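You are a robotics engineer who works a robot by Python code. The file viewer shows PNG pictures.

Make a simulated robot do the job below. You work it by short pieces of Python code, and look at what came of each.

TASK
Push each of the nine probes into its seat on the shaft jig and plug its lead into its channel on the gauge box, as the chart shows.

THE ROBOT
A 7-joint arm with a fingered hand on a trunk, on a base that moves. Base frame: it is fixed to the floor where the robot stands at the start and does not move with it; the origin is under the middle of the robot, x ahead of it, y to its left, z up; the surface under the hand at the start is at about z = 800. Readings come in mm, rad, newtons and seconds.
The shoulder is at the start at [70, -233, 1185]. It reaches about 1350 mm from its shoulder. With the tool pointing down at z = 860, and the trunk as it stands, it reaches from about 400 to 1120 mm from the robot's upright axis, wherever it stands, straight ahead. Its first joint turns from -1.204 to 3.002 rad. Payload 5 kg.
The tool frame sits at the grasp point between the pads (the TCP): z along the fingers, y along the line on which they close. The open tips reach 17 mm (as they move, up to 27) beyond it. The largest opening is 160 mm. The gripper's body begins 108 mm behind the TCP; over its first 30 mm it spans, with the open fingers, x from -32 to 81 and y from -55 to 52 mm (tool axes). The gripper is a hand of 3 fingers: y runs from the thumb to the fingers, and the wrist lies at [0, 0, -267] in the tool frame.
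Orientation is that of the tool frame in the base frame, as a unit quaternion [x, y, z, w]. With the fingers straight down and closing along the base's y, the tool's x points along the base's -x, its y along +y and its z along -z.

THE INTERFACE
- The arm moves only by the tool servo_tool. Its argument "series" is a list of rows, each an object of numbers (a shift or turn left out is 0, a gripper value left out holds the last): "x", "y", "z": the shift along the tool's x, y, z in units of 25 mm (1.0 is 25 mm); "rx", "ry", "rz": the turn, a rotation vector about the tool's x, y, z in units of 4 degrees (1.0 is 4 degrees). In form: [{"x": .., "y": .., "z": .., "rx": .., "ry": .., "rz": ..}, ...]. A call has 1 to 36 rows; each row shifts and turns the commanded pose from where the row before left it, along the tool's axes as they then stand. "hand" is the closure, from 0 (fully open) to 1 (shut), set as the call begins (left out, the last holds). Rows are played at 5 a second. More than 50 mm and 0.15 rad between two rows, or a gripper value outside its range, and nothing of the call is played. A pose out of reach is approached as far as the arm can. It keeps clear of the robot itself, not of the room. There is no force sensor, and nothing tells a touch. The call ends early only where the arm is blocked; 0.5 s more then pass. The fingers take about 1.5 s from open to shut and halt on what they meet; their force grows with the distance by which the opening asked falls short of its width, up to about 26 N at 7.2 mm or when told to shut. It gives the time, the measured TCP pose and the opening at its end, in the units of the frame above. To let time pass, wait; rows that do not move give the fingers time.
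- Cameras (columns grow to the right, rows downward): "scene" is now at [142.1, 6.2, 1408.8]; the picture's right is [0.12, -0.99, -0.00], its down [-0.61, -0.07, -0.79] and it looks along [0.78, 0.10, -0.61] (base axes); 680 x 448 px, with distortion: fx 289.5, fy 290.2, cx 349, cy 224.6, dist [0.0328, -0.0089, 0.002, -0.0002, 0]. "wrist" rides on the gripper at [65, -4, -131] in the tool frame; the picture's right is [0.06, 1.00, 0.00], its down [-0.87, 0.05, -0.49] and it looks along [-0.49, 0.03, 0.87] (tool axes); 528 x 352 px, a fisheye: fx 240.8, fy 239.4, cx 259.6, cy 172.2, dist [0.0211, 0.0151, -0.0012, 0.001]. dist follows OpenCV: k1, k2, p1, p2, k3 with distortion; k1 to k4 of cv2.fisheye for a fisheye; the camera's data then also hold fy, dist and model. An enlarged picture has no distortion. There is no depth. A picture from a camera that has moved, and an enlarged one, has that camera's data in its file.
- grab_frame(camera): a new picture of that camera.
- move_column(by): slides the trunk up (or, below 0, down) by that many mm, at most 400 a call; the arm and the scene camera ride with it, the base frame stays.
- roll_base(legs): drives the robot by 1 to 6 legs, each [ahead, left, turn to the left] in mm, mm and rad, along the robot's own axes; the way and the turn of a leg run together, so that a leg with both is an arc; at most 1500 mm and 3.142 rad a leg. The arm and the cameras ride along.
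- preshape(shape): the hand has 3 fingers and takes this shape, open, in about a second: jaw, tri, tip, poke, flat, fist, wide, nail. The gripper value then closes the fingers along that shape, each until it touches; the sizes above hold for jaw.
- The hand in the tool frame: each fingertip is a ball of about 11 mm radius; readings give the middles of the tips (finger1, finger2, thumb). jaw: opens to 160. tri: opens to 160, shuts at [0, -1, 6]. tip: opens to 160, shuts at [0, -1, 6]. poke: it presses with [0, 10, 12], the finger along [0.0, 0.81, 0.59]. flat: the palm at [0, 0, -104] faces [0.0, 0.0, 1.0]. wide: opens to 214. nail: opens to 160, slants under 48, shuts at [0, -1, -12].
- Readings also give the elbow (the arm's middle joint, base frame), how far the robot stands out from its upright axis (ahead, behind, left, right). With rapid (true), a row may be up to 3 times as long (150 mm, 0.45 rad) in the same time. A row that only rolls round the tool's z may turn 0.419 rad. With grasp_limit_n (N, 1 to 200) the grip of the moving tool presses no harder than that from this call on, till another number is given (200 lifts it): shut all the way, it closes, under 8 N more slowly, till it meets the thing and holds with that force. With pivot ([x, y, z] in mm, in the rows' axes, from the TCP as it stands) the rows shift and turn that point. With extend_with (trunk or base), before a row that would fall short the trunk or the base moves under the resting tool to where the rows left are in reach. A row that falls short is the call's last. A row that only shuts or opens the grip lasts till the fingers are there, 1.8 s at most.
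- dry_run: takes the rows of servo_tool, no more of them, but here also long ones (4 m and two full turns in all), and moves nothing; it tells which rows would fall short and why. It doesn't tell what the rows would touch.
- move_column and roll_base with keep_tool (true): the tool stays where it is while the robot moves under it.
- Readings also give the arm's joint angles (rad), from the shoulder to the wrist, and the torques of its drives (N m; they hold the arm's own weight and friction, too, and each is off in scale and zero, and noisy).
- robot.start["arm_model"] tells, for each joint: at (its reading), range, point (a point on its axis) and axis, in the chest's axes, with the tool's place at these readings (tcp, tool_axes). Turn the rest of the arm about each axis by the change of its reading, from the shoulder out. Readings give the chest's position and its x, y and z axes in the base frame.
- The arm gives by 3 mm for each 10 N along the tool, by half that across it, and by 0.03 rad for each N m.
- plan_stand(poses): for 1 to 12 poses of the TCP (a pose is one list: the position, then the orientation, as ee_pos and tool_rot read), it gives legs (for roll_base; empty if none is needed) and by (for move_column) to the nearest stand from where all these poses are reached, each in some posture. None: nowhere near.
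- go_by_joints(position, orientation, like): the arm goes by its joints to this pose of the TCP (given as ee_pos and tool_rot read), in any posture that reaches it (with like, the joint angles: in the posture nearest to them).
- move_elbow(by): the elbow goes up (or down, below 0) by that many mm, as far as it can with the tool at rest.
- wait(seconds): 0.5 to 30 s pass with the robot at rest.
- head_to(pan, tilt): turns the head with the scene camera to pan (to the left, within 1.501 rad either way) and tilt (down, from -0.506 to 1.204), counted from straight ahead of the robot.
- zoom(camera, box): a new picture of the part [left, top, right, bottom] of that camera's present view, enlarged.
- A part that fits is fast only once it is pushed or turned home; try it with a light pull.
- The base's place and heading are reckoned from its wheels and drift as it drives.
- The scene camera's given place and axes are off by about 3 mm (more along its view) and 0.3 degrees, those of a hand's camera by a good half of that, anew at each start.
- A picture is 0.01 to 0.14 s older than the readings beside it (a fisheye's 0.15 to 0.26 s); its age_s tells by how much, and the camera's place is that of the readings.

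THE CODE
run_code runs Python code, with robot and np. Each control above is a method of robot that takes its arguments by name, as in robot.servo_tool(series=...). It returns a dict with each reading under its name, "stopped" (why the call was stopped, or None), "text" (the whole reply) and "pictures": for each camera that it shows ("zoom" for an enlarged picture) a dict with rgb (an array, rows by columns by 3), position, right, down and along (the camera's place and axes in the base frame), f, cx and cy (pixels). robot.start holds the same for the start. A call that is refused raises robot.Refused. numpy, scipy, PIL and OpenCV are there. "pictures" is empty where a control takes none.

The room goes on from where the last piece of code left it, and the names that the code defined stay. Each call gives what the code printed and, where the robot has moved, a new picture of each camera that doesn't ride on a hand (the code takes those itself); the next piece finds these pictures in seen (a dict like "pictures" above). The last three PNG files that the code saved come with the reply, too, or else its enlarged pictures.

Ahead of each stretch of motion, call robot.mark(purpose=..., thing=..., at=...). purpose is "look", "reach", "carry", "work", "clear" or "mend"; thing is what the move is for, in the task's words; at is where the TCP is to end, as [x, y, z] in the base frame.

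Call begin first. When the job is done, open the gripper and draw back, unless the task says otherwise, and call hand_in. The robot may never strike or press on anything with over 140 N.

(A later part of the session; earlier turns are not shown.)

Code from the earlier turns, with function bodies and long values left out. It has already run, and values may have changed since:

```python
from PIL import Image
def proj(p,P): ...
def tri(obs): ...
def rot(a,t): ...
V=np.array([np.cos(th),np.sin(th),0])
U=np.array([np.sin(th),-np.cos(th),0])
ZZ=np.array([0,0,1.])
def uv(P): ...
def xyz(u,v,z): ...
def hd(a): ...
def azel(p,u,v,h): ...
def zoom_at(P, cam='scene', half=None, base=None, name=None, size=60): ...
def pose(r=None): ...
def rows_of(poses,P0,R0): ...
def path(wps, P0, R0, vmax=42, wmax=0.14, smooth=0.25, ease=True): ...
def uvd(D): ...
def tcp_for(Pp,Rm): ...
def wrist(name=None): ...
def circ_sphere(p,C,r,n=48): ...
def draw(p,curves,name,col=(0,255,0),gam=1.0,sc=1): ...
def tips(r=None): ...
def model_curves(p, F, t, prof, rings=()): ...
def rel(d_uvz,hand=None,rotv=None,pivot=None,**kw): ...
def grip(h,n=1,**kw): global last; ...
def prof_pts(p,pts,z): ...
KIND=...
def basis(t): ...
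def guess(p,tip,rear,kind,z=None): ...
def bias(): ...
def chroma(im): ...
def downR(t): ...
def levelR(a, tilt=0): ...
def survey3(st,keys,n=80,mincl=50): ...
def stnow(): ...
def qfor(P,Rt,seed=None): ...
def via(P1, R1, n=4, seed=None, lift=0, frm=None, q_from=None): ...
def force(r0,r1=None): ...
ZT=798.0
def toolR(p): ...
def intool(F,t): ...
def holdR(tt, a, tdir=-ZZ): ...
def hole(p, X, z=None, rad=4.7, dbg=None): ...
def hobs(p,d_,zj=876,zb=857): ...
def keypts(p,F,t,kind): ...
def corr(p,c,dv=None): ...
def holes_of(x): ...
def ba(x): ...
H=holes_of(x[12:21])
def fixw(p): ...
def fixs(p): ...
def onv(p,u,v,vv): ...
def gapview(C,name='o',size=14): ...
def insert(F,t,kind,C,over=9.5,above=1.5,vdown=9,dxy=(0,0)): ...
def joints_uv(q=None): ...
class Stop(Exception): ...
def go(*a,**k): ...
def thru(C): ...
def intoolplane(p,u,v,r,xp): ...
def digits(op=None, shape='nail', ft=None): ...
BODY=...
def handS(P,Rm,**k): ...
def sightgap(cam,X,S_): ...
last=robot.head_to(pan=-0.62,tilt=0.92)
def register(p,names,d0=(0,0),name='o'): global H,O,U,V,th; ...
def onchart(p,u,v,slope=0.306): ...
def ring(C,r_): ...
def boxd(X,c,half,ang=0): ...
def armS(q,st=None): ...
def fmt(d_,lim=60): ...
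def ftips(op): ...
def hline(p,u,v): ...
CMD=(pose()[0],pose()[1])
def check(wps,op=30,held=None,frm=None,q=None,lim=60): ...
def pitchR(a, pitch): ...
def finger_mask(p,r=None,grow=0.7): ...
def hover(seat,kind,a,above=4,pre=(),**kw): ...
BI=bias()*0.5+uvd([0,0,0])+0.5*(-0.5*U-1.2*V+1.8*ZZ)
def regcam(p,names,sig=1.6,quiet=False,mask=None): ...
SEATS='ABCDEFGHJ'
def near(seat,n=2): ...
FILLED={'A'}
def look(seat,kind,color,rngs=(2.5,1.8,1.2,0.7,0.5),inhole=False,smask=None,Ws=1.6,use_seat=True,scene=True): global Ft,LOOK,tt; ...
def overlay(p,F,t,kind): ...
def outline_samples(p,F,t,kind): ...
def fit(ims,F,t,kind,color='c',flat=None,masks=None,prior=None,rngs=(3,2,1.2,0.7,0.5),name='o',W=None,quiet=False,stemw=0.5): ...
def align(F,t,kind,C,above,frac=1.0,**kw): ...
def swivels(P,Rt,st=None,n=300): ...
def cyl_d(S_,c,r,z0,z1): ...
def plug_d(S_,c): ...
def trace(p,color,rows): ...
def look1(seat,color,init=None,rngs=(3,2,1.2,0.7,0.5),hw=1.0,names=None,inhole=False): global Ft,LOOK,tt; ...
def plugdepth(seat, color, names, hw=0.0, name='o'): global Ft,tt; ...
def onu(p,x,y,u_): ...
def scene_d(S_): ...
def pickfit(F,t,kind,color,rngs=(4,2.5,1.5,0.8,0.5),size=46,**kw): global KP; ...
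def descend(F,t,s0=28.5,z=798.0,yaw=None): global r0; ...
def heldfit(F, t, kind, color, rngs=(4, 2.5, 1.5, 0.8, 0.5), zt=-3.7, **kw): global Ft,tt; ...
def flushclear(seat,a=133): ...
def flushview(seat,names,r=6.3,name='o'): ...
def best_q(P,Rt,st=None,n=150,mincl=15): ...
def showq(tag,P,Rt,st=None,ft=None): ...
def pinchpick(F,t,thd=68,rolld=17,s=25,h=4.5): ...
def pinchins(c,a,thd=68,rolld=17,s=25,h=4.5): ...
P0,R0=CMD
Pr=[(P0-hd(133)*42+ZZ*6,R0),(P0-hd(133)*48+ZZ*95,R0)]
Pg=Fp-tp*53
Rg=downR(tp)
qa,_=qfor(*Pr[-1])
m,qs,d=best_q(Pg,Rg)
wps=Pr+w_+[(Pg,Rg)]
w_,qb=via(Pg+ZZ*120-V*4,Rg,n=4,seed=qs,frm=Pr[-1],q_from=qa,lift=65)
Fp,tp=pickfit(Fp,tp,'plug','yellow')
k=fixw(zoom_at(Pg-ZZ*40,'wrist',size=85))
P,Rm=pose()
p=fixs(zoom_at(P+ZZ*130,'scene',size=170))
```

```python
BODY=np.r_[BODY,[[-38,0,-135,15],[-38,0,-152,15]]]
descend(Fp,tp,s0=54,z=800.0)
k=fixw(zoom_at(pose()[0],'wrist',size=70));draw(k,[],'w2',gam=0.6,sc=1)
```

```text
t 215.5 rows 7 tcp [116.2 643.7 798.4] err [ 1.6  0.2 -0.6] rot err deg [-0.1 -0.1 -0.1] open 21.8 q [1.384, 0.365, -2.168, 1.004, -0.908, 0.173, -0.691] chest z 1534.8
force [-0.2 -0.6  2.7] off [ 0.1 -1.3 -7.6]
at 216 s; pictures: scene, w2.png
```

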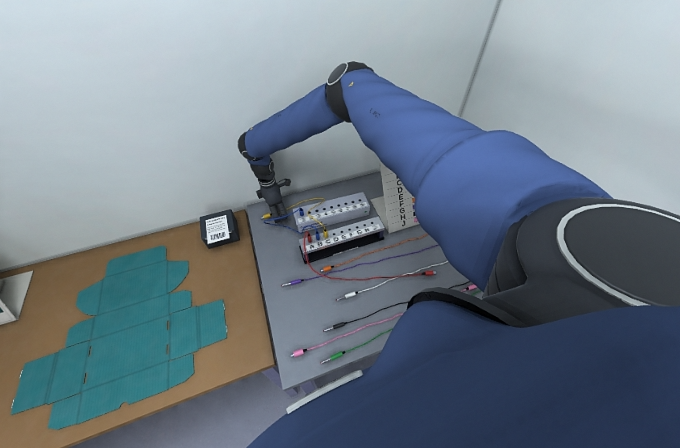

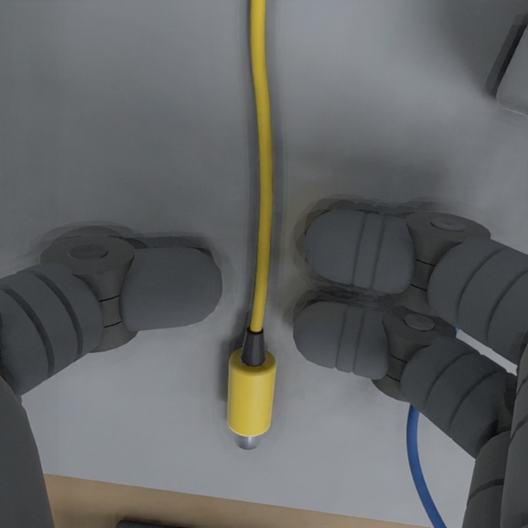

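```python
rel([-1,0.5,1.5],vmax=4,show=False)
grip(1.0,n=5,grasp_limit_n=5)
robot.mark(purpose='carry',thing='yellow plug to channel 5',at=[float(x) for x in H['5']+ZZ*60])
rel([0,-4,60],vmax=12,hold=1);print(last['fingertips'])
P,Rm=pose();Wn=wrist()
sB=fixs(zoom_at(P-Rm[:,0]*30-ZZ*10,'scene',size=60));kB=fixw(zoom_at(P-Rm[:,0]*30-ZZ*10,'wrist',base=Wn,size=46))
draw(sB,[],'s',gam=0.8,sc=1);draw(kB,[],'w2',gam=0.6,sc=1)
```

```text
t 218.3 open 0.0 [[14.9, 4.4, -10.3], [-15.2, 6.1, -11.7], [0.2, -8.2, -12.4]] tcp [115.2 645.  802. ] tq [58.2, -1.97, 12.84, -2.31, -0.1, 0.13, 0.49] None
t 220.1 rows 8 tcp [114.5 639.8 860.8] err [ 1.  -0.2  0.3] rot err deg [-0.1 -0.1 -0.1] open 0.0 q [1.463, 0.417, -2.14, 1.126, -0.969, 0.148, -0.658] chest z 1534.8
[[14.9, 4.4, -10.3], [-15.2, 6.1, -11.7], [0.2, -8.2, -12.4]]
at 220 s; pictures: scene, s.png, w2.png
```

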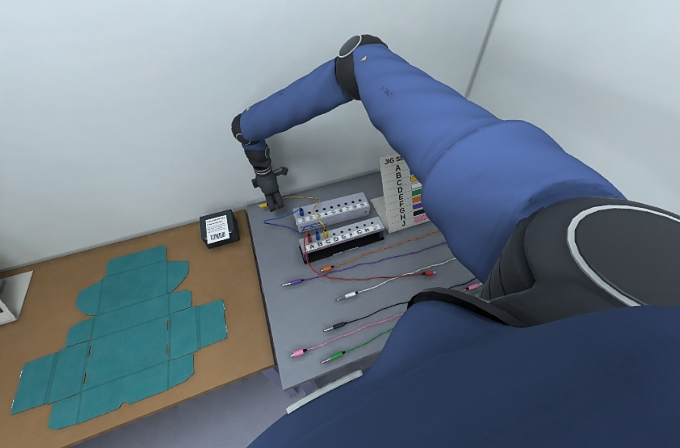

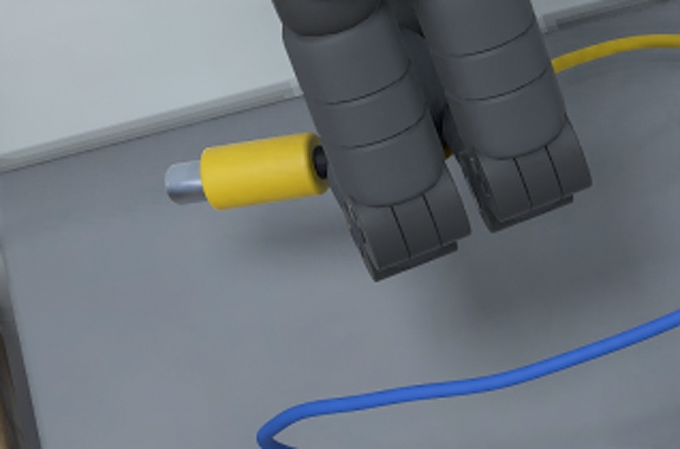

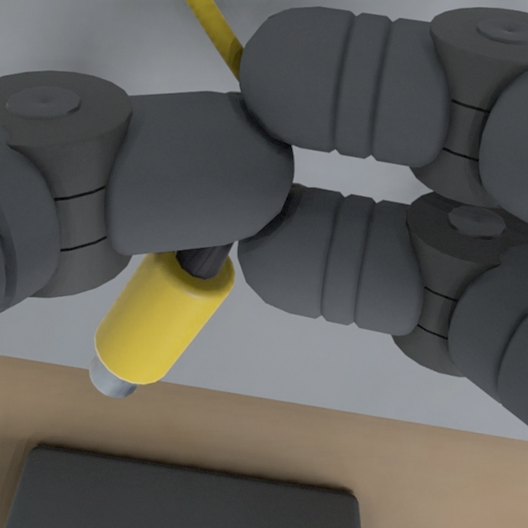

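```python
X1,e1=tri([(sB,208,178),(kB,130,350)]);X2,e2=tri([(sB,316,163),(kB,198,265)]);print(uv(X1),e1,uv(X2),e2,np.linalg.norm(X1-X2))
F,t=fit([kB,sB],X1,X1-X2,'plug','yellow',masks=[finger_mask(kB),finger_mask(sB)],rngs=(4,3,2,1.2,0.7));Ft,tt=intool(F,t);HG=Ft-41*tt;print(HG)
```

```text
[ 62.9 657.4 859.3] [1.34, 1.34] [ 89.4 647.9 865. ] [1.0, 1.0] 28.713813218944757
fit F [ 63.4 657.8 859.7] t [-0.911, 0.346, -0.223] yaw 159.2 n [66, 165] ball [0, 0] rms 0.18
in tool: F [-48.1 -24.9   1. ] t [-0.856, -0.467, 0.223] roll -28.6 tilt 12.9 dist [('6.3', 's 70.1'), ('11.7', 's 45.5'), ('8.7', 's 52.1')]
[-13.   -5.7  -8.1]
at 220 s; pictures: o.png
```

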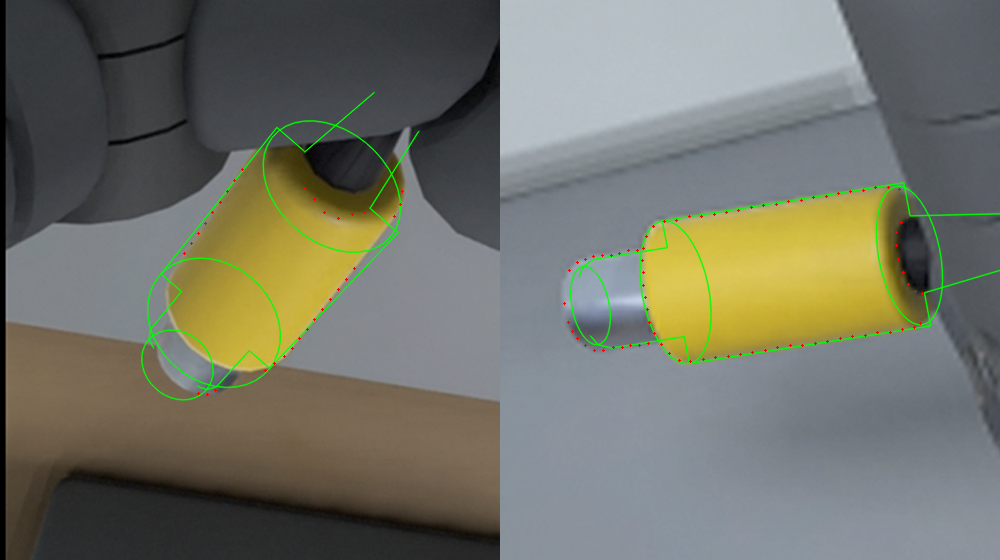

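```python
def dirprior(sB,F,t,w=1.0):
    n_=np.cross(F-sB['position'],t);n_/=np.linalg.norm(n_);return lambda F2,t2:np.array([w*30*(t2@n_)])
F,t=fit([kB],F,t,'plug','yellow',masks=[finger_mask(kB)],rngs=(4,3,2,1.2,0.7,0.5),prior=dirprior(sB,F,t));Ft,tt=intool(F,t);HG=Ft-41*tt;print(HG)
```

```text
fit F [ 60.7 656.2 854. ] t [-0.935, 0.3, -0.191] yaw 162.2 n [112] ball [0] rms 0.08
in tool: F [-51.1 -23.6   6.8] t [-0.885, -0.424, 0.191] roll -25.6 tilt 11.0 dist [('4.5', 's 73.6'), ('14.8', 's 47.9'), ('12.1', 's 55.6')]
[-14.8  -6.2  -1. ]
at 220 s; pictures: o.png
```

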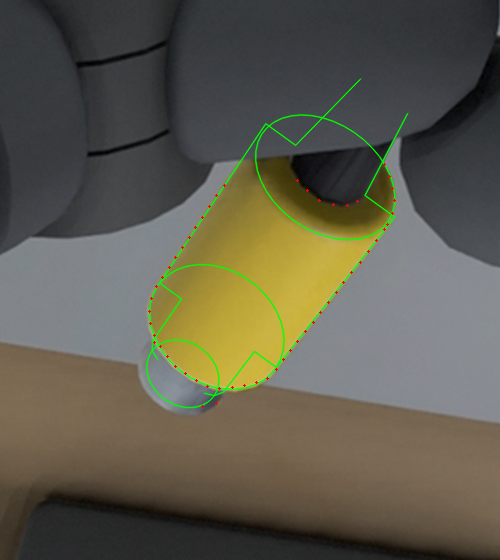

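```python
def gripR(a,p,roll):
    # tool z on heading a, p degrees below level; rolled so that the thumb's side is low
    R_=levelR(a,p);return R_@rot(np.array([0,0,1.]),np.radians(roll))
R_=gripR(120,0,-35);print(uvd(R_@np.array([-0.819,-0.574,0])),uvd(gripR(120,0,35)@np.array([-0.819,-0.574,0])))
keep=set(FILLED);ftc=[[15,5,-11],[-15,8,-12],[0,-8.5,-12.5]];HG0=np.array([-9,2,-1.5])
sg=1 if (R_@np.array([-0.819,-0.574,0]))[2]<-0.99 else -1
for c_,fill in [('9','15'),('8','159'),('7','1589'),('6','15789'),('4','156789'),('3','1456789'),('2','13456789')]:
    FILLED=set(SEATS)|set(fill);row=[]
    for a in (45,75,90,105,120,135,150,165):
        best=None
        for pp in range(8,50,3):
            Rm=gripR(a,pp,-35*sg);P=H[c_]+ZZ*37-Rm@HG0;d=scene_d(handS(P,Rm,ft=ftc))
            if d['probes']>8 and d['chart']>8 and d['plugs']>0 and d['jig']>5: best=pp;break
        row.append((a,best))
    print(c_,row)
FILLED=keep
```

```text
[-0. -0. -1.] [-0.8 -0.5 -0.3]
9 [(45, 29), (75, 35), (90, 35), (105, None), (120, None), (135, None), (150, None), (165, None)]
8 [(45, None), (75, 35), (90, None), (105, None), (120, 44), (135, None), (150, None), (165, None)]
7 [(45, None), (75, 32), (90, None), (105, None), (120, 44), (135, 38), (150, None), (165, None)]
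6 [(45, None), (75, None), (90, None), (105, None), (120, 44), (135, 32), (150, 38), (165, None)]
4 [(45, None), (75, 32), (90, None), (105, None), (120, 44), (135, 32), (150, 17), (165, 44)]
3 [(45, None), (75, 32), (90, None), (105, None), (120, 44), (135, 32), (150, 17), (165, 38)]
2 [(45, None), (75, None), (90, None), (105, None), (120, 44), (135, 32), (150, 20), (165, 29)]
at 220 s; pictures: none, as the robot has not moved
```

```python
Ri=gripR(135,32,-30);tg_=Ri@tt;print('plug dir',uvd(tg_*100))
tipt=Ft+tt*12
P1=H['5']+ZZ*22-Ri@tipt-BI
m,qs,d=best_q(P1,Ri);print(m,np.round(qs,2))
w_,qb=via(P1+ZZ*30,Ri,n=6,seed=qs)
pos=[xyz(125,620,1000),xyz(165,580,1140),xyz(225,520,1230),xyz(280,485,1160),xyz(310,500,1050)]
wps=[(p_,w[1]) for p_,w in zip(pos,w_[:5])]+[w_[-1],(P1,Ri)]
check(wps,op=2,lim=100)
go(wps,dry=True,wmax=0.145)
```

```text
plug dir [ 30.6 -19.9 -93.1]
0.7829437893513718 [-0.   0.8 -0.1  1.7 -0.6 -0.2  1.8]
rows 28 hand {'table': 74, 'wall': 26, 'box': 43, 'jig': 72, 'chart': 76, 'probes': 73, 'plugs': 61} arm {'wall': 38, 'side': 99, 'chart': 82, 'prop': 116} joint margin 0.39 q end [0.82, 1.23, -1.55, 1.75, 0.09, -0.08, 2.27] elbow [ 773.  124. 1386.]
dry 27 every row is in reach
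fingertips at the last pose, as now bent (base frame): [[1072.0, 185.0, 960.0], [1078.0, 165.0, 939.0], [1062.0, 178.0, 944.0]]
at 220 s; pictures: scene
```

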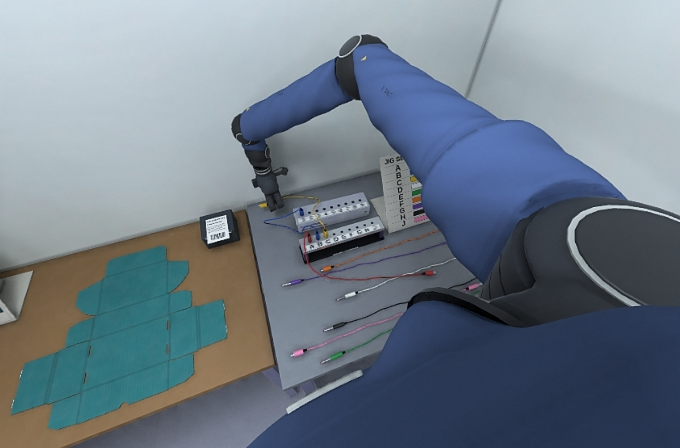

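```python
go(wps,hold=2,wmax=0.145,grasp_limit_n=24);print(last['fingertips'],uv(last['elbow']))
Wn=wrist('w');k=fixw(zoom_at(H['5']+ZZ*25,'wrist',base=Wn,size=55,name='w2'))
p=fixs(zoom_at(xyz(280,520,900),'scene',size=200,name='s'))
```

```text
t 225.9 rows 29 tcp [305.3 569.2 939.5] err [ 3.1  0.4 -1.2] rot err deg [-0.  -0.4 -0.1] open 0.0 q [0.845, 1.237, -1.566, 1.77, 0.091, -0.096, 2.264] chest z 1533.0
[[13.7, 2.7, -12.3], [-14.8, 5.4, -11.6], [-0.2, -8.1, -13.8]] [ 772.8  119.4 1388.3]
at 226 s; pictures: scene, w.png, w2.png, s.png
```

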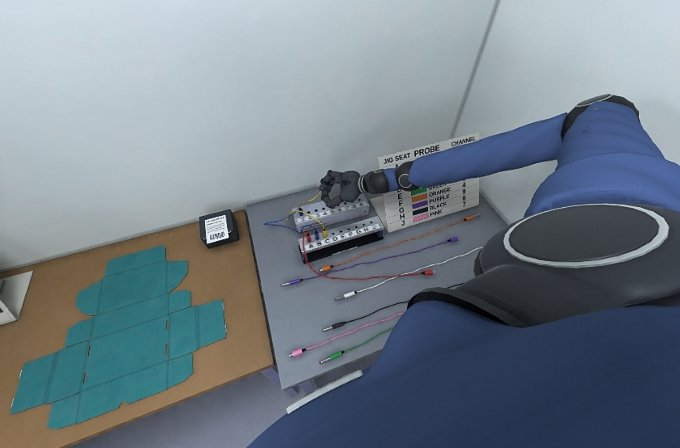

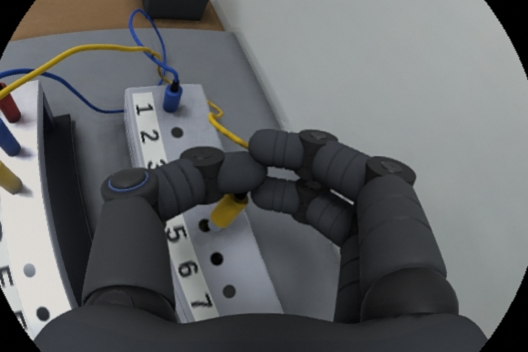

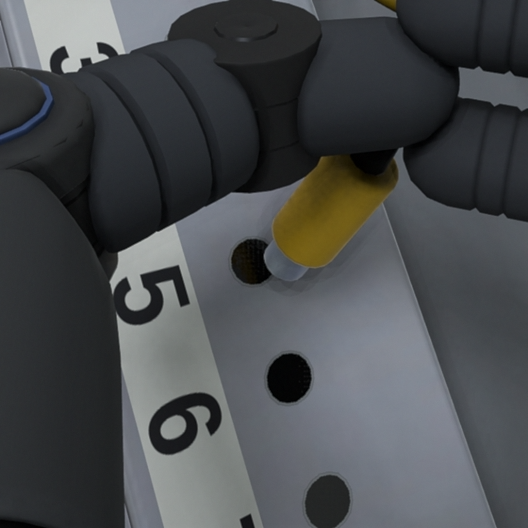

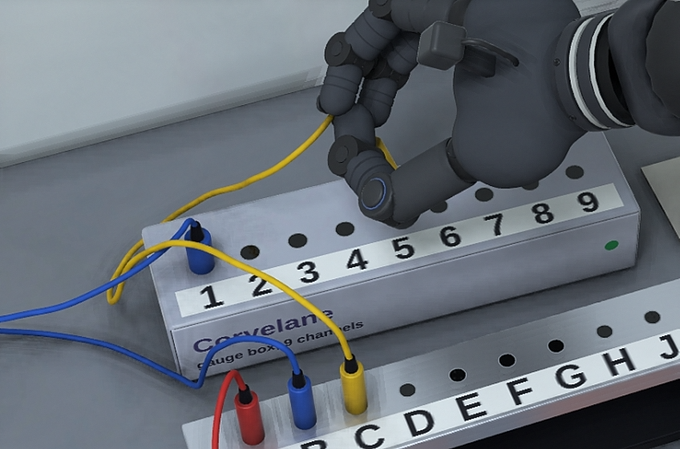

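```python
F,t,C=look1('5','yellow',init=(k,298,243),hw=0.12,names=['5','6','7'],rngs=(4,3,2,1.2,0.7,0.5));print(Ft-41*tt)
```

```text
reg ['5', '6', '7'] shift [-1.2  1.8 -1.8] max res 0.5
[array([ 18.8, -32.9,  15.6]), array([ 16. , -12.9, -35.5])]
fit F [327.3 555.1 889.5] t [0.299, -0.267, -0.916] yaw -41.7 n [116] ball [0] rms 0.07
in tool: F [-50.5 -23.5   2. ] t [-0.866, -0.479, 0.143] roll -28.9 tilt 8.2 dist [('9.2', 's 70.2'), ('10.6', 's 46.7'), ('13.7', 's 53.2')]
tip-hole [ 3.9 -0.3 22.2] lean [ 17.2 -15.3] hinge off [2.8 0.2 2.4]
[-15.   -3.9  -3.9]
at 226 s; pictures: o.png
```

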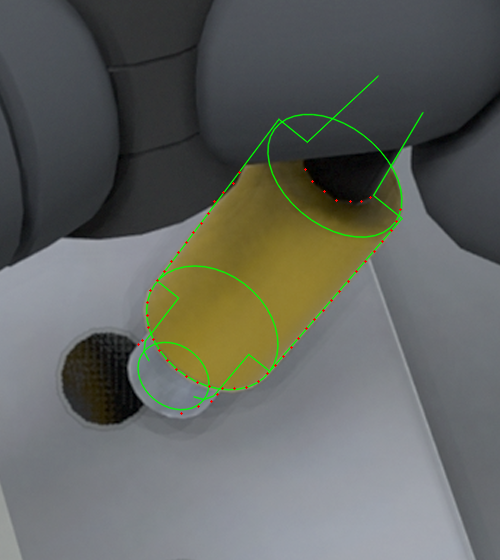

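```python
HG=Ft-41*tt
D=C+ZZ*5-(F+t*11);rel(uvd(D),vmax=8,hold=2)
F,t,C=look1('5','yellow',hw=0.15,names=['6','7'],rngs=(2,1.2,0.7,0.5));print(uvd(LOOK[0][0]['position']-C))
```

```text
t 227.3 rows 6 tcp [299.5 569.1 923.3] err [ 1.2  0.  -0.2] rot err deg [ 0.1 -0.4  0. ] open 0.0 q [0.826, 1.215, -1.566, 1.744, 0.11, -0.094, 2.253] chest z 1532.9
  reg ['6', '7'] shift [-1.   2.8  0.4] max res 0.1
fit F [322.2 555.4 873.9] t [0.295, -0.261, -0.919] yaw -41.5 n [119] ball [0] rms 0.07
in tool: F [-52.  -24.6   2.1] t [-0.866, -0.477, 0.149] roll -28.8 tilt 8.6 dist [('8.6', 's 72.1'), ('10.5', 's 48.6'), ('13.1', 's 55.1')]
tip-hole [-1.2  0.1  6.5] lean [ 16.9 -15. ] hinge off [ 0.7 -1.  -1.5]
[  5.8 -63.9 182. ]
at 227 s; pictures: scene, o.png
```

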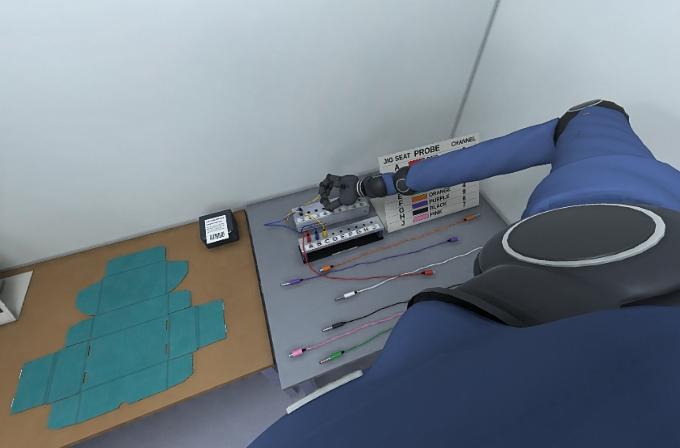

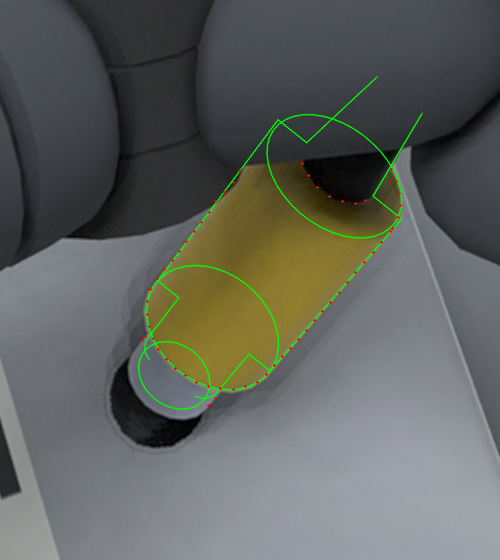

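```python
robot.mark(purpose='work',thing='push yellow plug into channel 5',at=[float(x) for x in H['5']+ZZ*42])
r0=last;P0,R0=CMD;D=1.2*U-0.2*V
go([(P0+D-ZZ*2,R0),(P0+D-ZZ*9,R0)],vmax=4,hold=1);print(force(r0))
F,t,C=look1('5','yellow',hw=0.15,names=['6','7'],rngs=(2,1.2,0.7,0.5))
g=fixw(zoom_at(H['5']+ZZ*3,'wrist',size=15));draw(g,[],'o2',gam=0.55,sc=1)
```

```text
t 228.4 rows 5 tcp [302.4 569.9 917. ] err [2.9 1.  2.5] rot err deg [ 0.1 -0.4  0. ] open 0.0 q [0.817, 1.206, -1.566, 1.73, 0.117, -0.087, 2.248] chest z 1533.0
[-0.   0.4  0.4]
  reg ['6', '7'] shift [ 0.7  2.7 -0.5] max res 0.4
fit F [323.5 555.3 866.5] t [0.242, -0.197, -0.95] yaw -39.2 n [99] ball [0] rms 0.11
in tool: F [-49.9 -26.6   3.6] t [-0.855, -0.462, 0.236] roll -28.4 tilt 13.7 dist [('4.7', 's 71.7'), ('12.0', 's 48.4'), ('7.7', 's 55.7')]
tip-hole [-0.5  0.7 -1.2] lean [ 13.8 -11.3] hinge off [-0.3 -4.3 -0.4]
at 228 s; pictures: scene, o.png, o2.png
```

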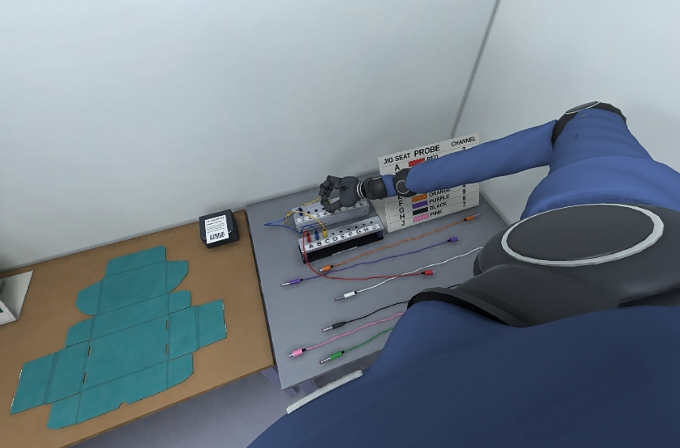

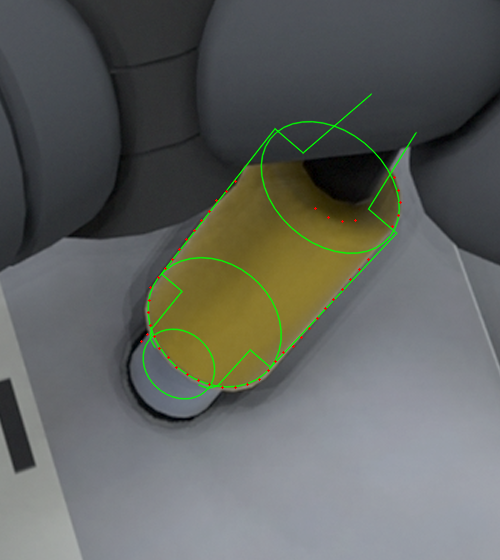

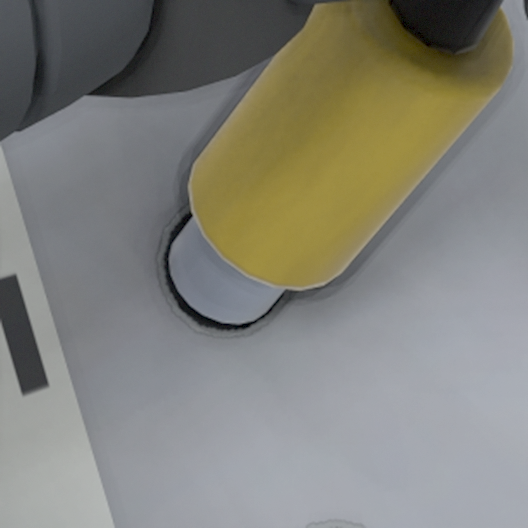

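```python
print(uv(H['5']))
rel([14.7,-13.8,-0.5],vmax=5,hold=1);print(force(r0),last['fingertips'])
Wn=wrist();g=fixw(zoom_at(H['5']+ZZ*18,'wrist',base=Wn,size=30));wide=fixw(zoom_at(H['5']+U*25+ZZ*5,'wrist',base=Wn,size=70));wide=regcam(wide,['6','7'],mask=finger_mask(wide,grow=4));g['position']=g['position']+wide.get('shift',0)
draw(g,overlay(g,H['5']+ZZ*6,-ZZ,'plug'),'o2',gam=0.55,sc=1.2)
p=fixs(zoom_at(H['5']+ZZ*20,'scene',size=60,name='s'))
```

```text
[326.6 552.4 857.2]
t 229.9 rows 7 tcp [317.  554.6 914.6] err [ 2.8 -0.4  0.6] rot err deg [ 0.  -0.3 -0. ] open 0.0 q [0.806, 1.232, -1.585, 1.744, 0.145, -0.075, 2.243] chest z 1535.1
[-0.8  0.9  3. ] [[13.7, 2.7, -12.3], [-13.7, 5.9, -10.6], [0.0, -7.1, -13.3]]
  reg ['6', '7'] shift [-0.8  3.2 -1.3] max res 0.4
at 230 s; pictures: scene, o2.png, s.png
```

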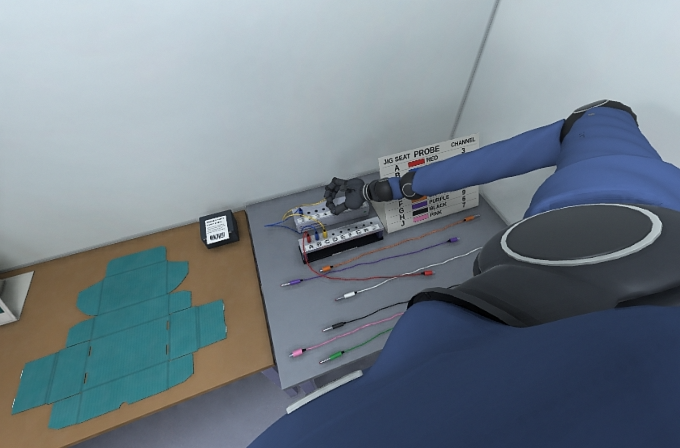

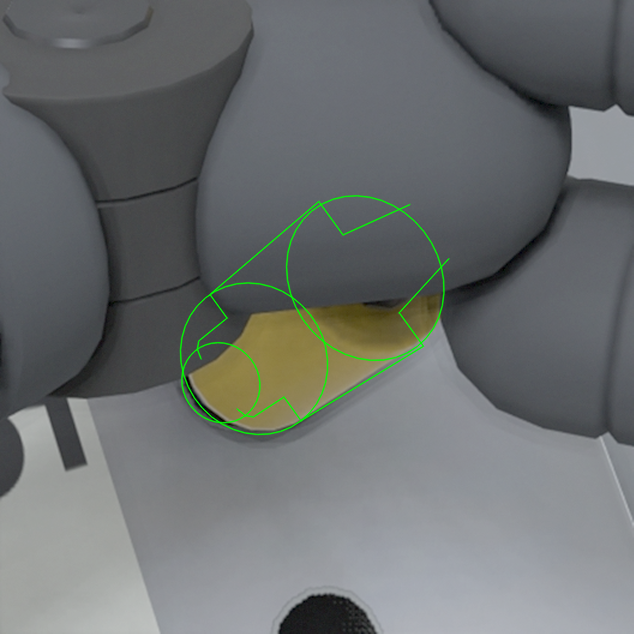

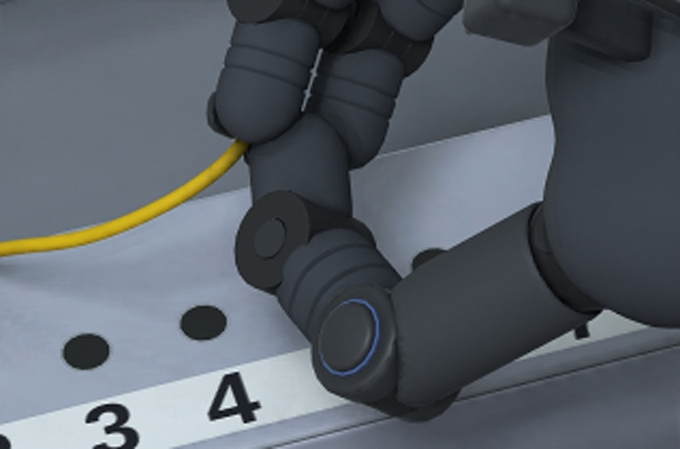

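```python
def plugview(seat,names,gap=0,name='o2',size=30):
    Wn=wrist();g=fixw(zoom_at(H[seat]+ZZ*14,'wrist',base=Wn,size=size));wide=fixw(zoom_at((H[names[0]]+H[names[-1]])/2,'wrist',base=Wn,size=70));wide=regcam(wide,names,mask=finger_mask(wide,grow=4));g['position']=g['position']+wide.get('shift',0)
    draw(g,[proj(g,ring(H[seat]+ZZ*(gap+1),7.6)),proj(g,ring(H[seat]+ZZ*(gap+28),7.6))],name,gam=0.55,sc=1.2);return g
rel([0,0,-10],vmax=3,hold=1);print(force(r0),last['fingertips'])
g=plugview('5',['6','7'])
```

```text
t 231.6 rows 6 tcp [316.8 556.6 906.9] err [2.6 1.5 2.9] rot err deg [-0.2 -0.3 -0. ] open 0.0 q [0.798, 1.222, -1.583, 1.728, 0.152, -0.07, 2.239] chest z 1535.1
[-1.2  1.6  5.9] [[13.7, 2.7, -12.3], [-13.7, 5.9, -10.6], [0.3, -7.1, -12.1]]
  reg ['6', '7'] shift [-0.4  1.2 -1.2] max res 0.4
at 232 s; pictures: scene, o2.png
```

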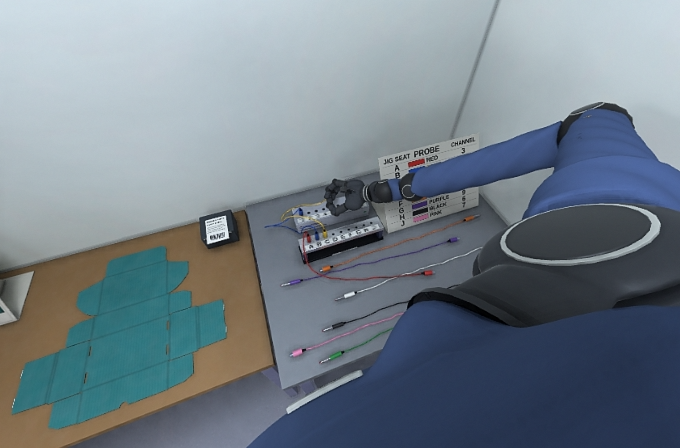

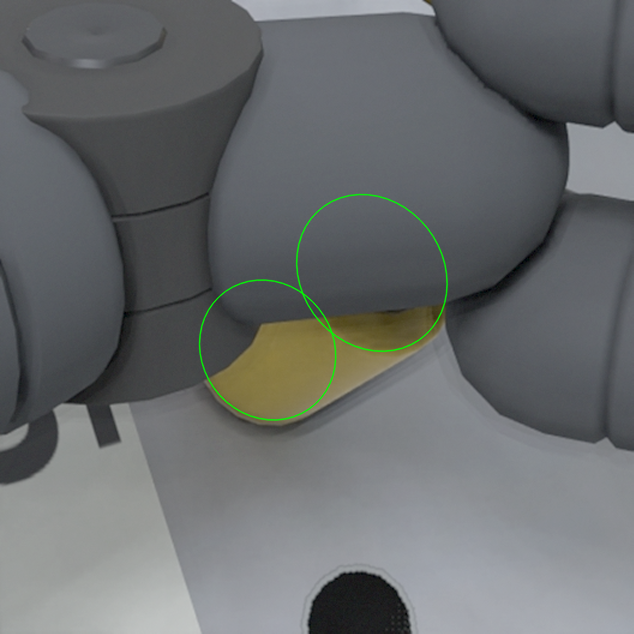

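```python
rel([0,0,-5],vmax=3,hold=1);print(force(r0),last['fingertips'])
g=plugview('5',['6','7'],name='o')
rel([0,0,-5],vmax=3,hold=1);print(force(r0),last['fingertips'])
g=plugview('5',['6','7'])
```

```text
t 233.1 rows 5 tcp [316.1 555.1 906.4] err [1.8 0.  7.4] rot err deg [-0.2 -0.3 -0. ] open 0.0 q [0.796, 1.218, -1.581, 1.723, 0.152, -0.068, 2.239] chest z 1535.4
[-0.7 -0.4 15.6] [[14.5, 4.6, -12.9], [-13.7, 5.9, -10.6], [-0.2, -7.0, -13.1]]
  reg ['6', '7'] shift [-1.6  1.6 -1.4] max res 0.3
t 234.3 rows 5 tcp [316.3 556.7 906.4] err [ 2.   1.6 12.4] rot err deg [-0.  -0.4 -0. ] open 0.0 q [0.792, 1.215, -1.58, 1.717, 0.152, -0.066, 2.239] chest z 1535.0
[-2.2  0.2 24.8] [[14.5, 4.6, -12.9], [-15.2, 6.9, -11.9], [-0.2, -7.0, -13.1]]
  reg ['6', '7'] shift [-0.9  2.3 -0.9] max res 0.4
at 234 s; pictures: scene, o.png, o2.png
```

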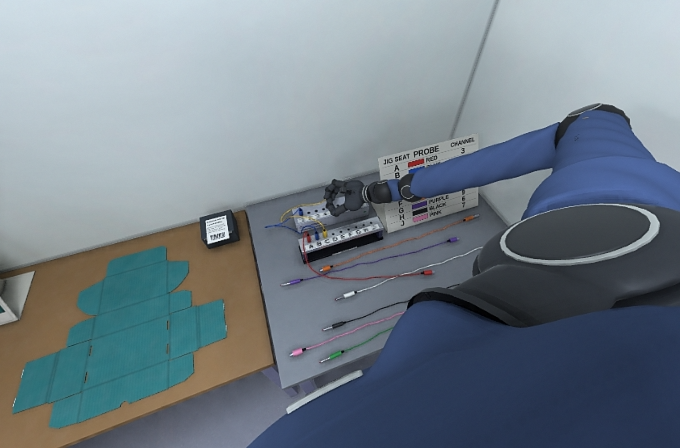

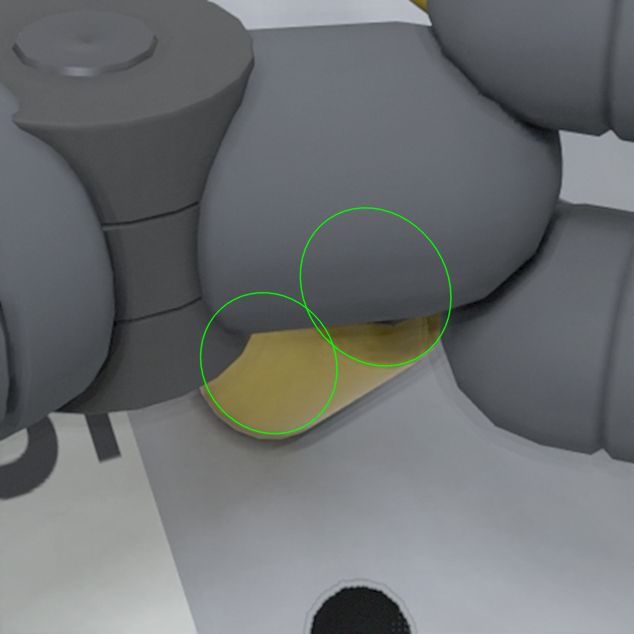

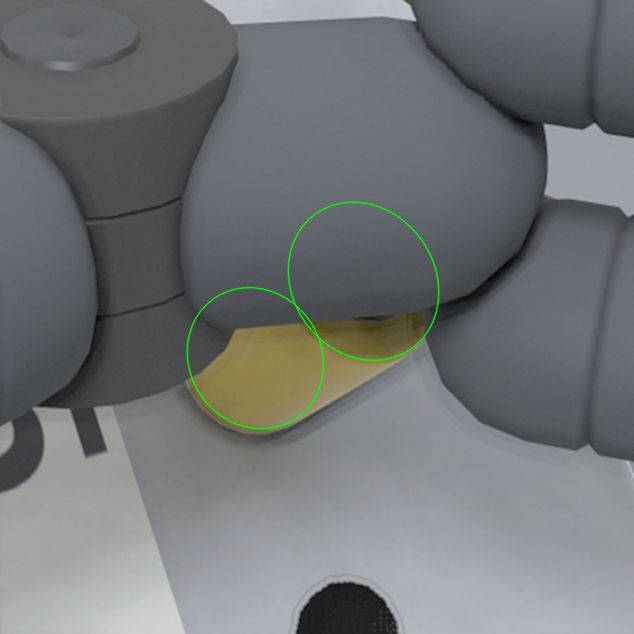

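```python
P0,R0=CMD
go([(P0+ZZ*12,R0)],vmax=9,grasp_limit_n=6);print(force(r0))
go([(P0+ZZ*14.5,R0)],vmax=3,hold=1);print(force(r0))
g=plugview('5',['6','7'])
```

```text
t 235.4 rows 3 tcp [315.5 555.4 908.5] err [1.3 0.3 2.5] rot err deg [-0.2 -0.2 -0. ] open 0.0 q [0.792, 1.222, -1.574, 1.73, 0.147, -0.073, 2.238] chest z 1533.7
[-0.4  1.2  2.2]
t 236.3 rows 4 tcp [314.6 555.5 908.7] err [0.4 0.4 0.2] rot err deg [-0.2 -0.3 -0. ] open 0.0 q [0.792, 1.223, -1.574, 1.733, 0.147, -0.073, 2.238] chest z 1533.8
[-0.4  1.6 -0.8]
  reg ['6', '7'] shift [-0.2  1.5 -0.3] max res 0.2
at 236 s; pictures: scene, o2.png
```

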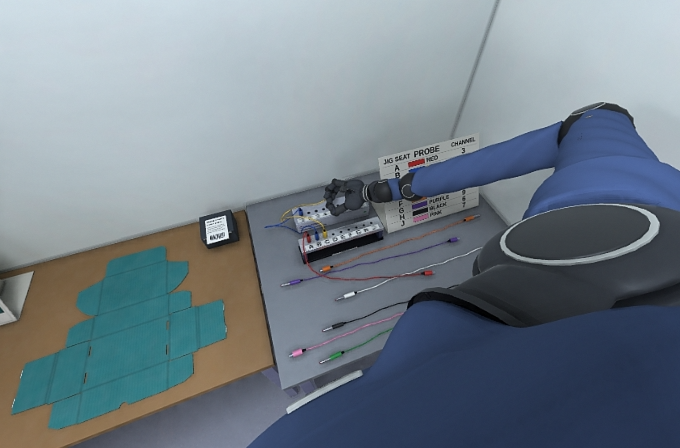

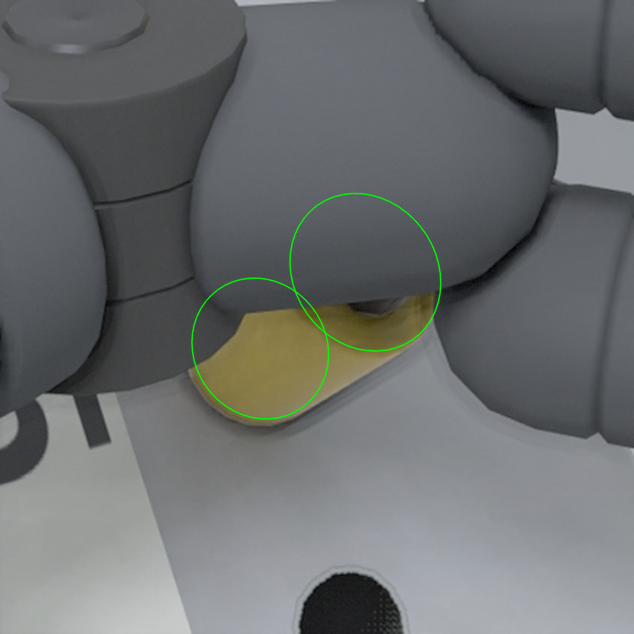

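```python
rel([0,0,2],vmax=3,hold=0);print(force(r0))
g=plugview('5',['6','7'])
P0,R0=CMD;FILLED.add('5')
robot.mark(purpose='clear',thing='yellow plug',at=[float(x) for x in P0-R0[:,2]*45+ZZ*25])
grip(0.86,grasp_limit_n=24)
go([(P0-R0[:,2]*25+ZZ*6,R0),(P0-R0[:,2]*55+ZZ*50,R0)],vmax=30,hold=1)
Wn=wrist('w');p=fixs(zoom_at(xyz(280,520,880),'scene',size=130,name='s'))
```

```text
t 237.1 rows 3 tcp [315.1 555.9 910.7] err [0.9 0.8 0.2] rot err deg [-0.1 -0.2  0. ] open 0.0 q [0.792, 1.225, -1.573, 1.735, 0.145, -0.073, 2.238] chest z 1535.5
[ 0.2  0.  -2.7]
  reg ['6', '7'] shift [-1.2  0.7 -2.2] max res 0.4
t 238.3 open 21.1 [[14.9, 21.6, -11.3], [-15.7, 23.1, -12.6], [0.0, -24.2, -13.2]] tcp [316.4 556.8 911. ] tq [27.39, 22.63, 17.36, 6.44, 2.91, 0.44, 0.48] None
t 239.8 rows 6 tcp [348.  522.8 989.6] err [ 0.8  0.7 -0.1] rot err deg [ 0.  -0.2  0.2] open 21.1 q [0.805, 1.379, -1.525, 1.902, 0.087, -0.089, 2.257] chest z 1534.9
at 240 s; pictures: scene, o2.png, w.png, s.png
```

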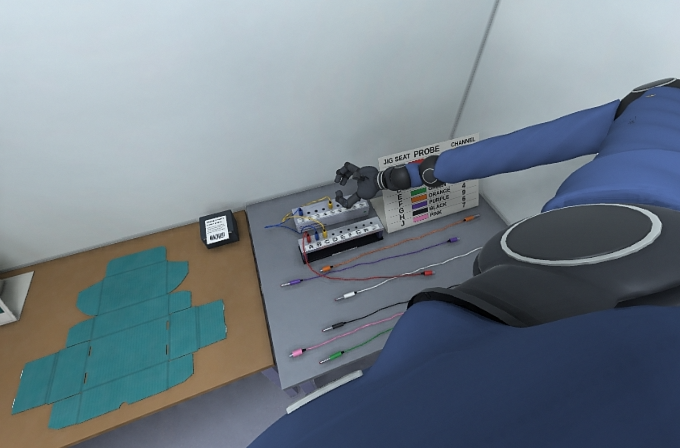

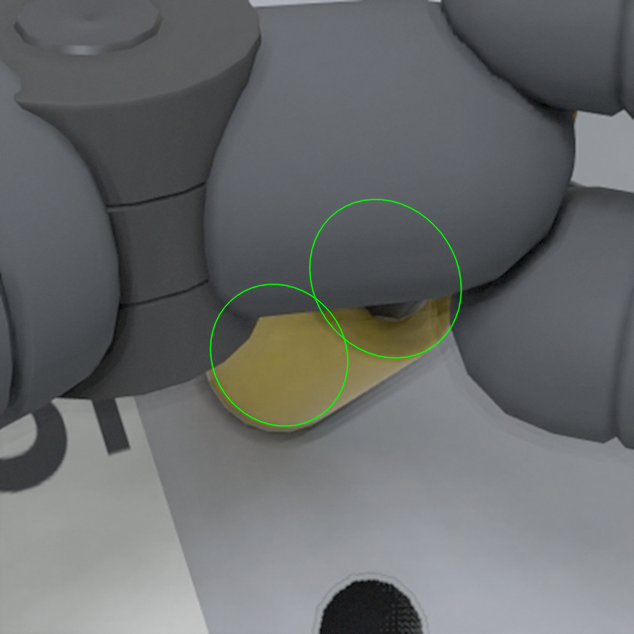

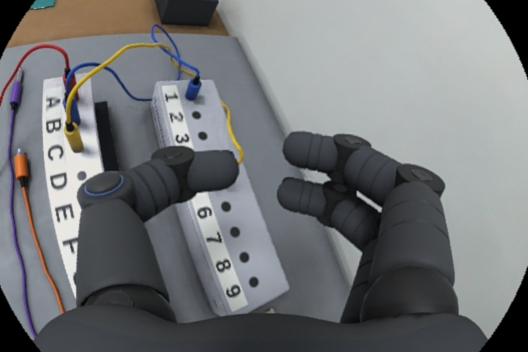

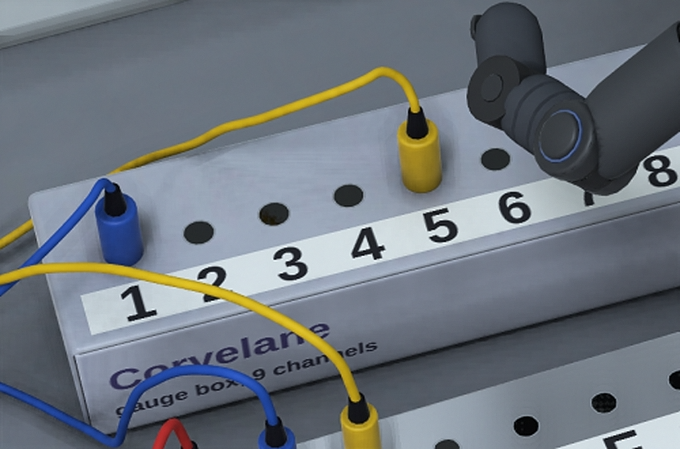

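```python
WHO={'A':'red','B':'blue','C':'yellow','D':'white','E':'green','F':'orange','G':'purple','H':'black','J':'pink','3':'red','1':'blue','5':'yellow','2':'white','8':'green','4':'orange','9':'purple','6':'black','7':'pink'}
def seatcheck(names,reg):
    b=robot.grab_frame(camera='scene')['pictures']['scene']
    sw=fixs(zoom_at(xyz(320,480,865),'scene',base=b,size=170));sw=regcam(sw,reg,mask=finger_mask(sw,grow=7));sh=sw.get('shift',0);tiles=[]
    for c_ in names:
        kind='probe' if c_.isalpha() else 'plug';s=fixs(zoom_at(H[c_]+ZZ*18,'scene',base=b,size=45));s['position']=s['position']+sh
        F,t=fit([s],H[c_],-ZZ,kind,WHO[c_],masks=[finger_mask(s)],rngs=(2,1.2,0.7,0.5),stemw=0,quiet=True,name='t',prior=lambda F2,t2:np.r_[3*(F2-H[c_])[:2]@V[:2],0.3*(F2-H[c_])[:2]@U[:2],3*30*t2@V])
        print(c_,WHO[c_],'F-hole',uvd(F-H[c_]),'lean',np.degrees(uvd(t)[:2]).round(1));tiles.append(np.array(Image.open('t.png'))[60:420,110:390])
    Image.fromarray(np.concatenate(tiles,1)).save('o.png')
seatcheck('ABC15',list('234DEFGH'))
p=fixs(zoom_at(xyz(430,200,800),'scene',size=480,name='s'))
```

```text
reg ['2', '3', '4', 'D', 'E', 'F', 'G', 'H'] shift [-0.1 -0.1  0.1] max res 1.1
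A red F-hole [ 0.1  0.  -0.1] lean [0.1 0.1]
B blue F-hole [ 0.1  0.  -0.1] lean [0.3 0.1]
C yellow F-hole [-0.1 -0.  -0.2] lean [0.5 0.1]
1 blue F-hole [ 0.5  0.  -2.9] lean [-0.7  0.1]
5 yellow F-hole [ 0.1  0.  -0.6] lean [1.3 0.4]
at 240 s; pictures: t.png, o.png, s.png
```

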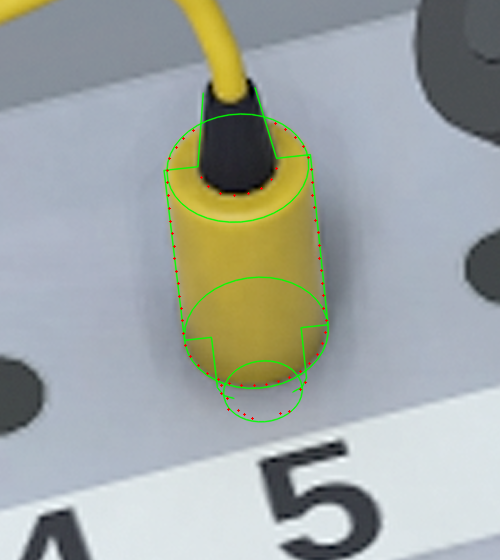

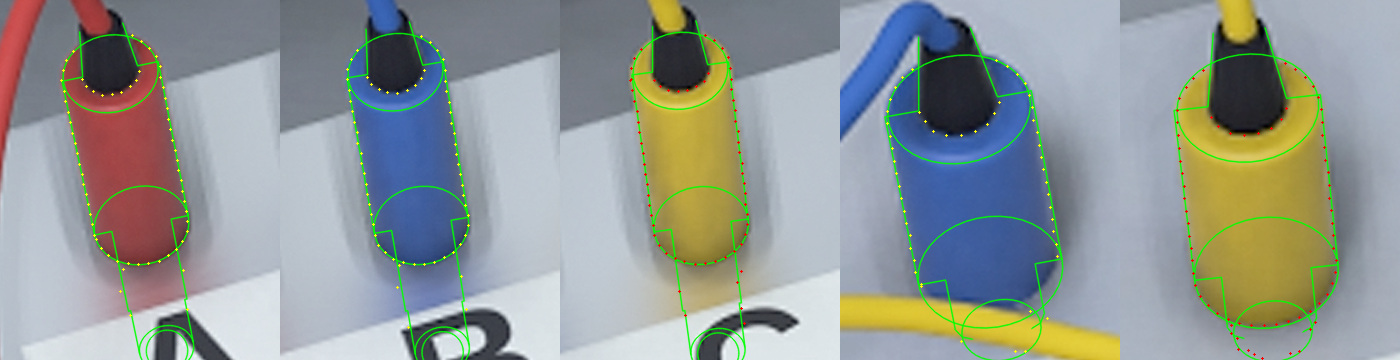

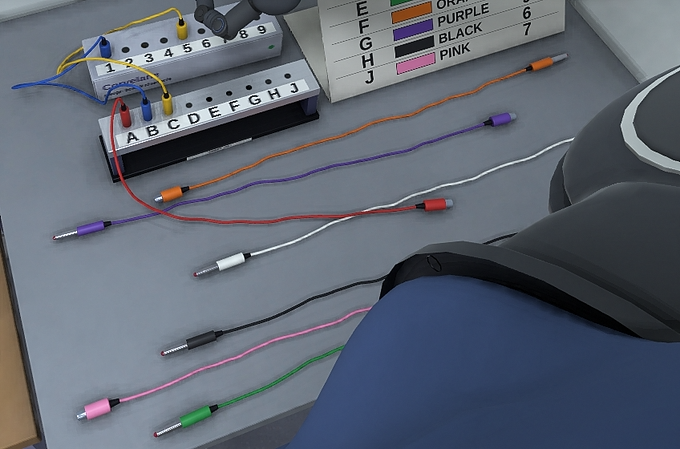

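```python
def scenefit(p,tip,rear,kind,color,name='o'):
    F,t=guess(p,tip,rear,kind);s=fixs(zoom_at(F-t*8,'scene',size=55))
    return fit([s],F,t,kind,color,flat=ZT+KIND[kind]['r'],rngs=(5,3,2,1.2,0.7),name=name)
Fp,tp=scenefit(p,(453,203),(415,207),'plug','red')
Pg=Fp-tp*53;Pg[2]=850;Rg=downR(tp)
m,qs,d=best_q(Pg,Rg);print(m,np.round(qs,2))
w_,qb=via(Pg+ZZ*70,Rg,n=3,lift=70)
wps=w_+[(Pg,Rg)]
check(wps,op=23,lim=100)
for P_,R_ in wps: print(uv(P_).round(),np.round(uvd(R_[:,2]),2),np.round(uvd(R_[:,0]),2))
```

```text
fit F [580.9 174.2 806. ] t [0.968, -0.25, -0.0] yaw -14.5 n [188] ball [0] rms 0.19
0.41472249127740124 [-0.3  1.4 -0.4  2.1 -1.  -0.5  2.5]
rows 13 hand {'table': 53, 'chart': 66, 'probes': 99} arm {'side': 60} joint margin 0.30 q end [0.77, 1.47, -1.6, 2.11, -0.85, -0.45, 2.55] elbow [ 837.   36. 1471.]
[ 408.  411. 1029.] [-0.5  0.4 -0.8] [-0.8  0.2  0.6]
[ 469.  299. 1005.] [-0.3  0.2 -0.9] [-0.9  0.3  0.3]
[530. 188. 920.] [ 0.  0. -1.] [-1.   0.2  0. ]
[530. 188. 850.] [ 0.  0. -1.] [-1.   0.2  0. ]
at 240 s; pictures: o.png
```

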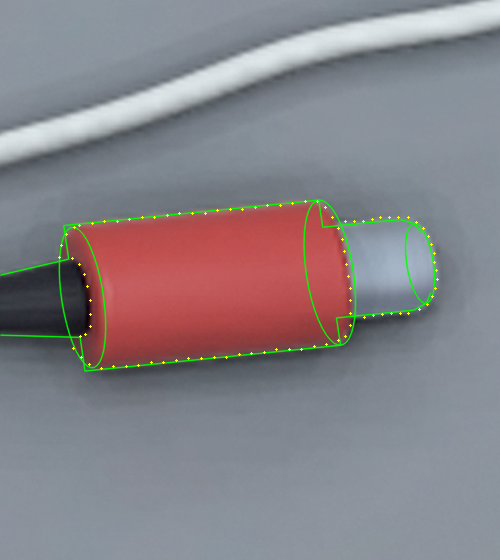

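```python
robot.mark(purpose='reach',thing='red plug',at=[float(Pg[0]),float(Pg[1]),803.0])
go(wps,hold=1,wmax=0.145);print(uv(last['elbow']))
Fp,tp=pickfit(Fp,tp,'plug','red')
def planview(p,F,t,s0=53,op=22,name='w2',z=ZT+3,sc=1.4):
    # where the three nails would land
    Rg=downR(t);Pg=F-t*s0;Pg[2]=z;cs=[]
    for x,y in [(15,op/2+10.5),(-15,op/2+10.5),(0,-op/2-11.5)]:
        cs.append(proj(p,ring(Pg+Rg@np.array([x,y,0]),11)))
    draw(p,cs,name,gam=0.7,sc=sc)
k=fixw(zoom_at(Pg-ZZ*45,'wrist',size=70));planview(k,Fp,tp)
```

```text
t 243.1 rows 14 tcp [530.1 187.6 850.1] err [0.4 0.1 0.1] rot err deg [ 0.2 -0.2 -0.2] open 21.2 q [0.829, 1.48, -1.653, 2.122, -0.855, -0.457, 2.564] chest z 1533.6
[ 837.2   30.  1472.3]
fit F [581.5 175.1 806. ] t [0.969, -0.248, -0.0] yaw -14.4 n [171] ball [0] rms 0.16
at 243 s; pictures: scene, o.png, w2.png
```

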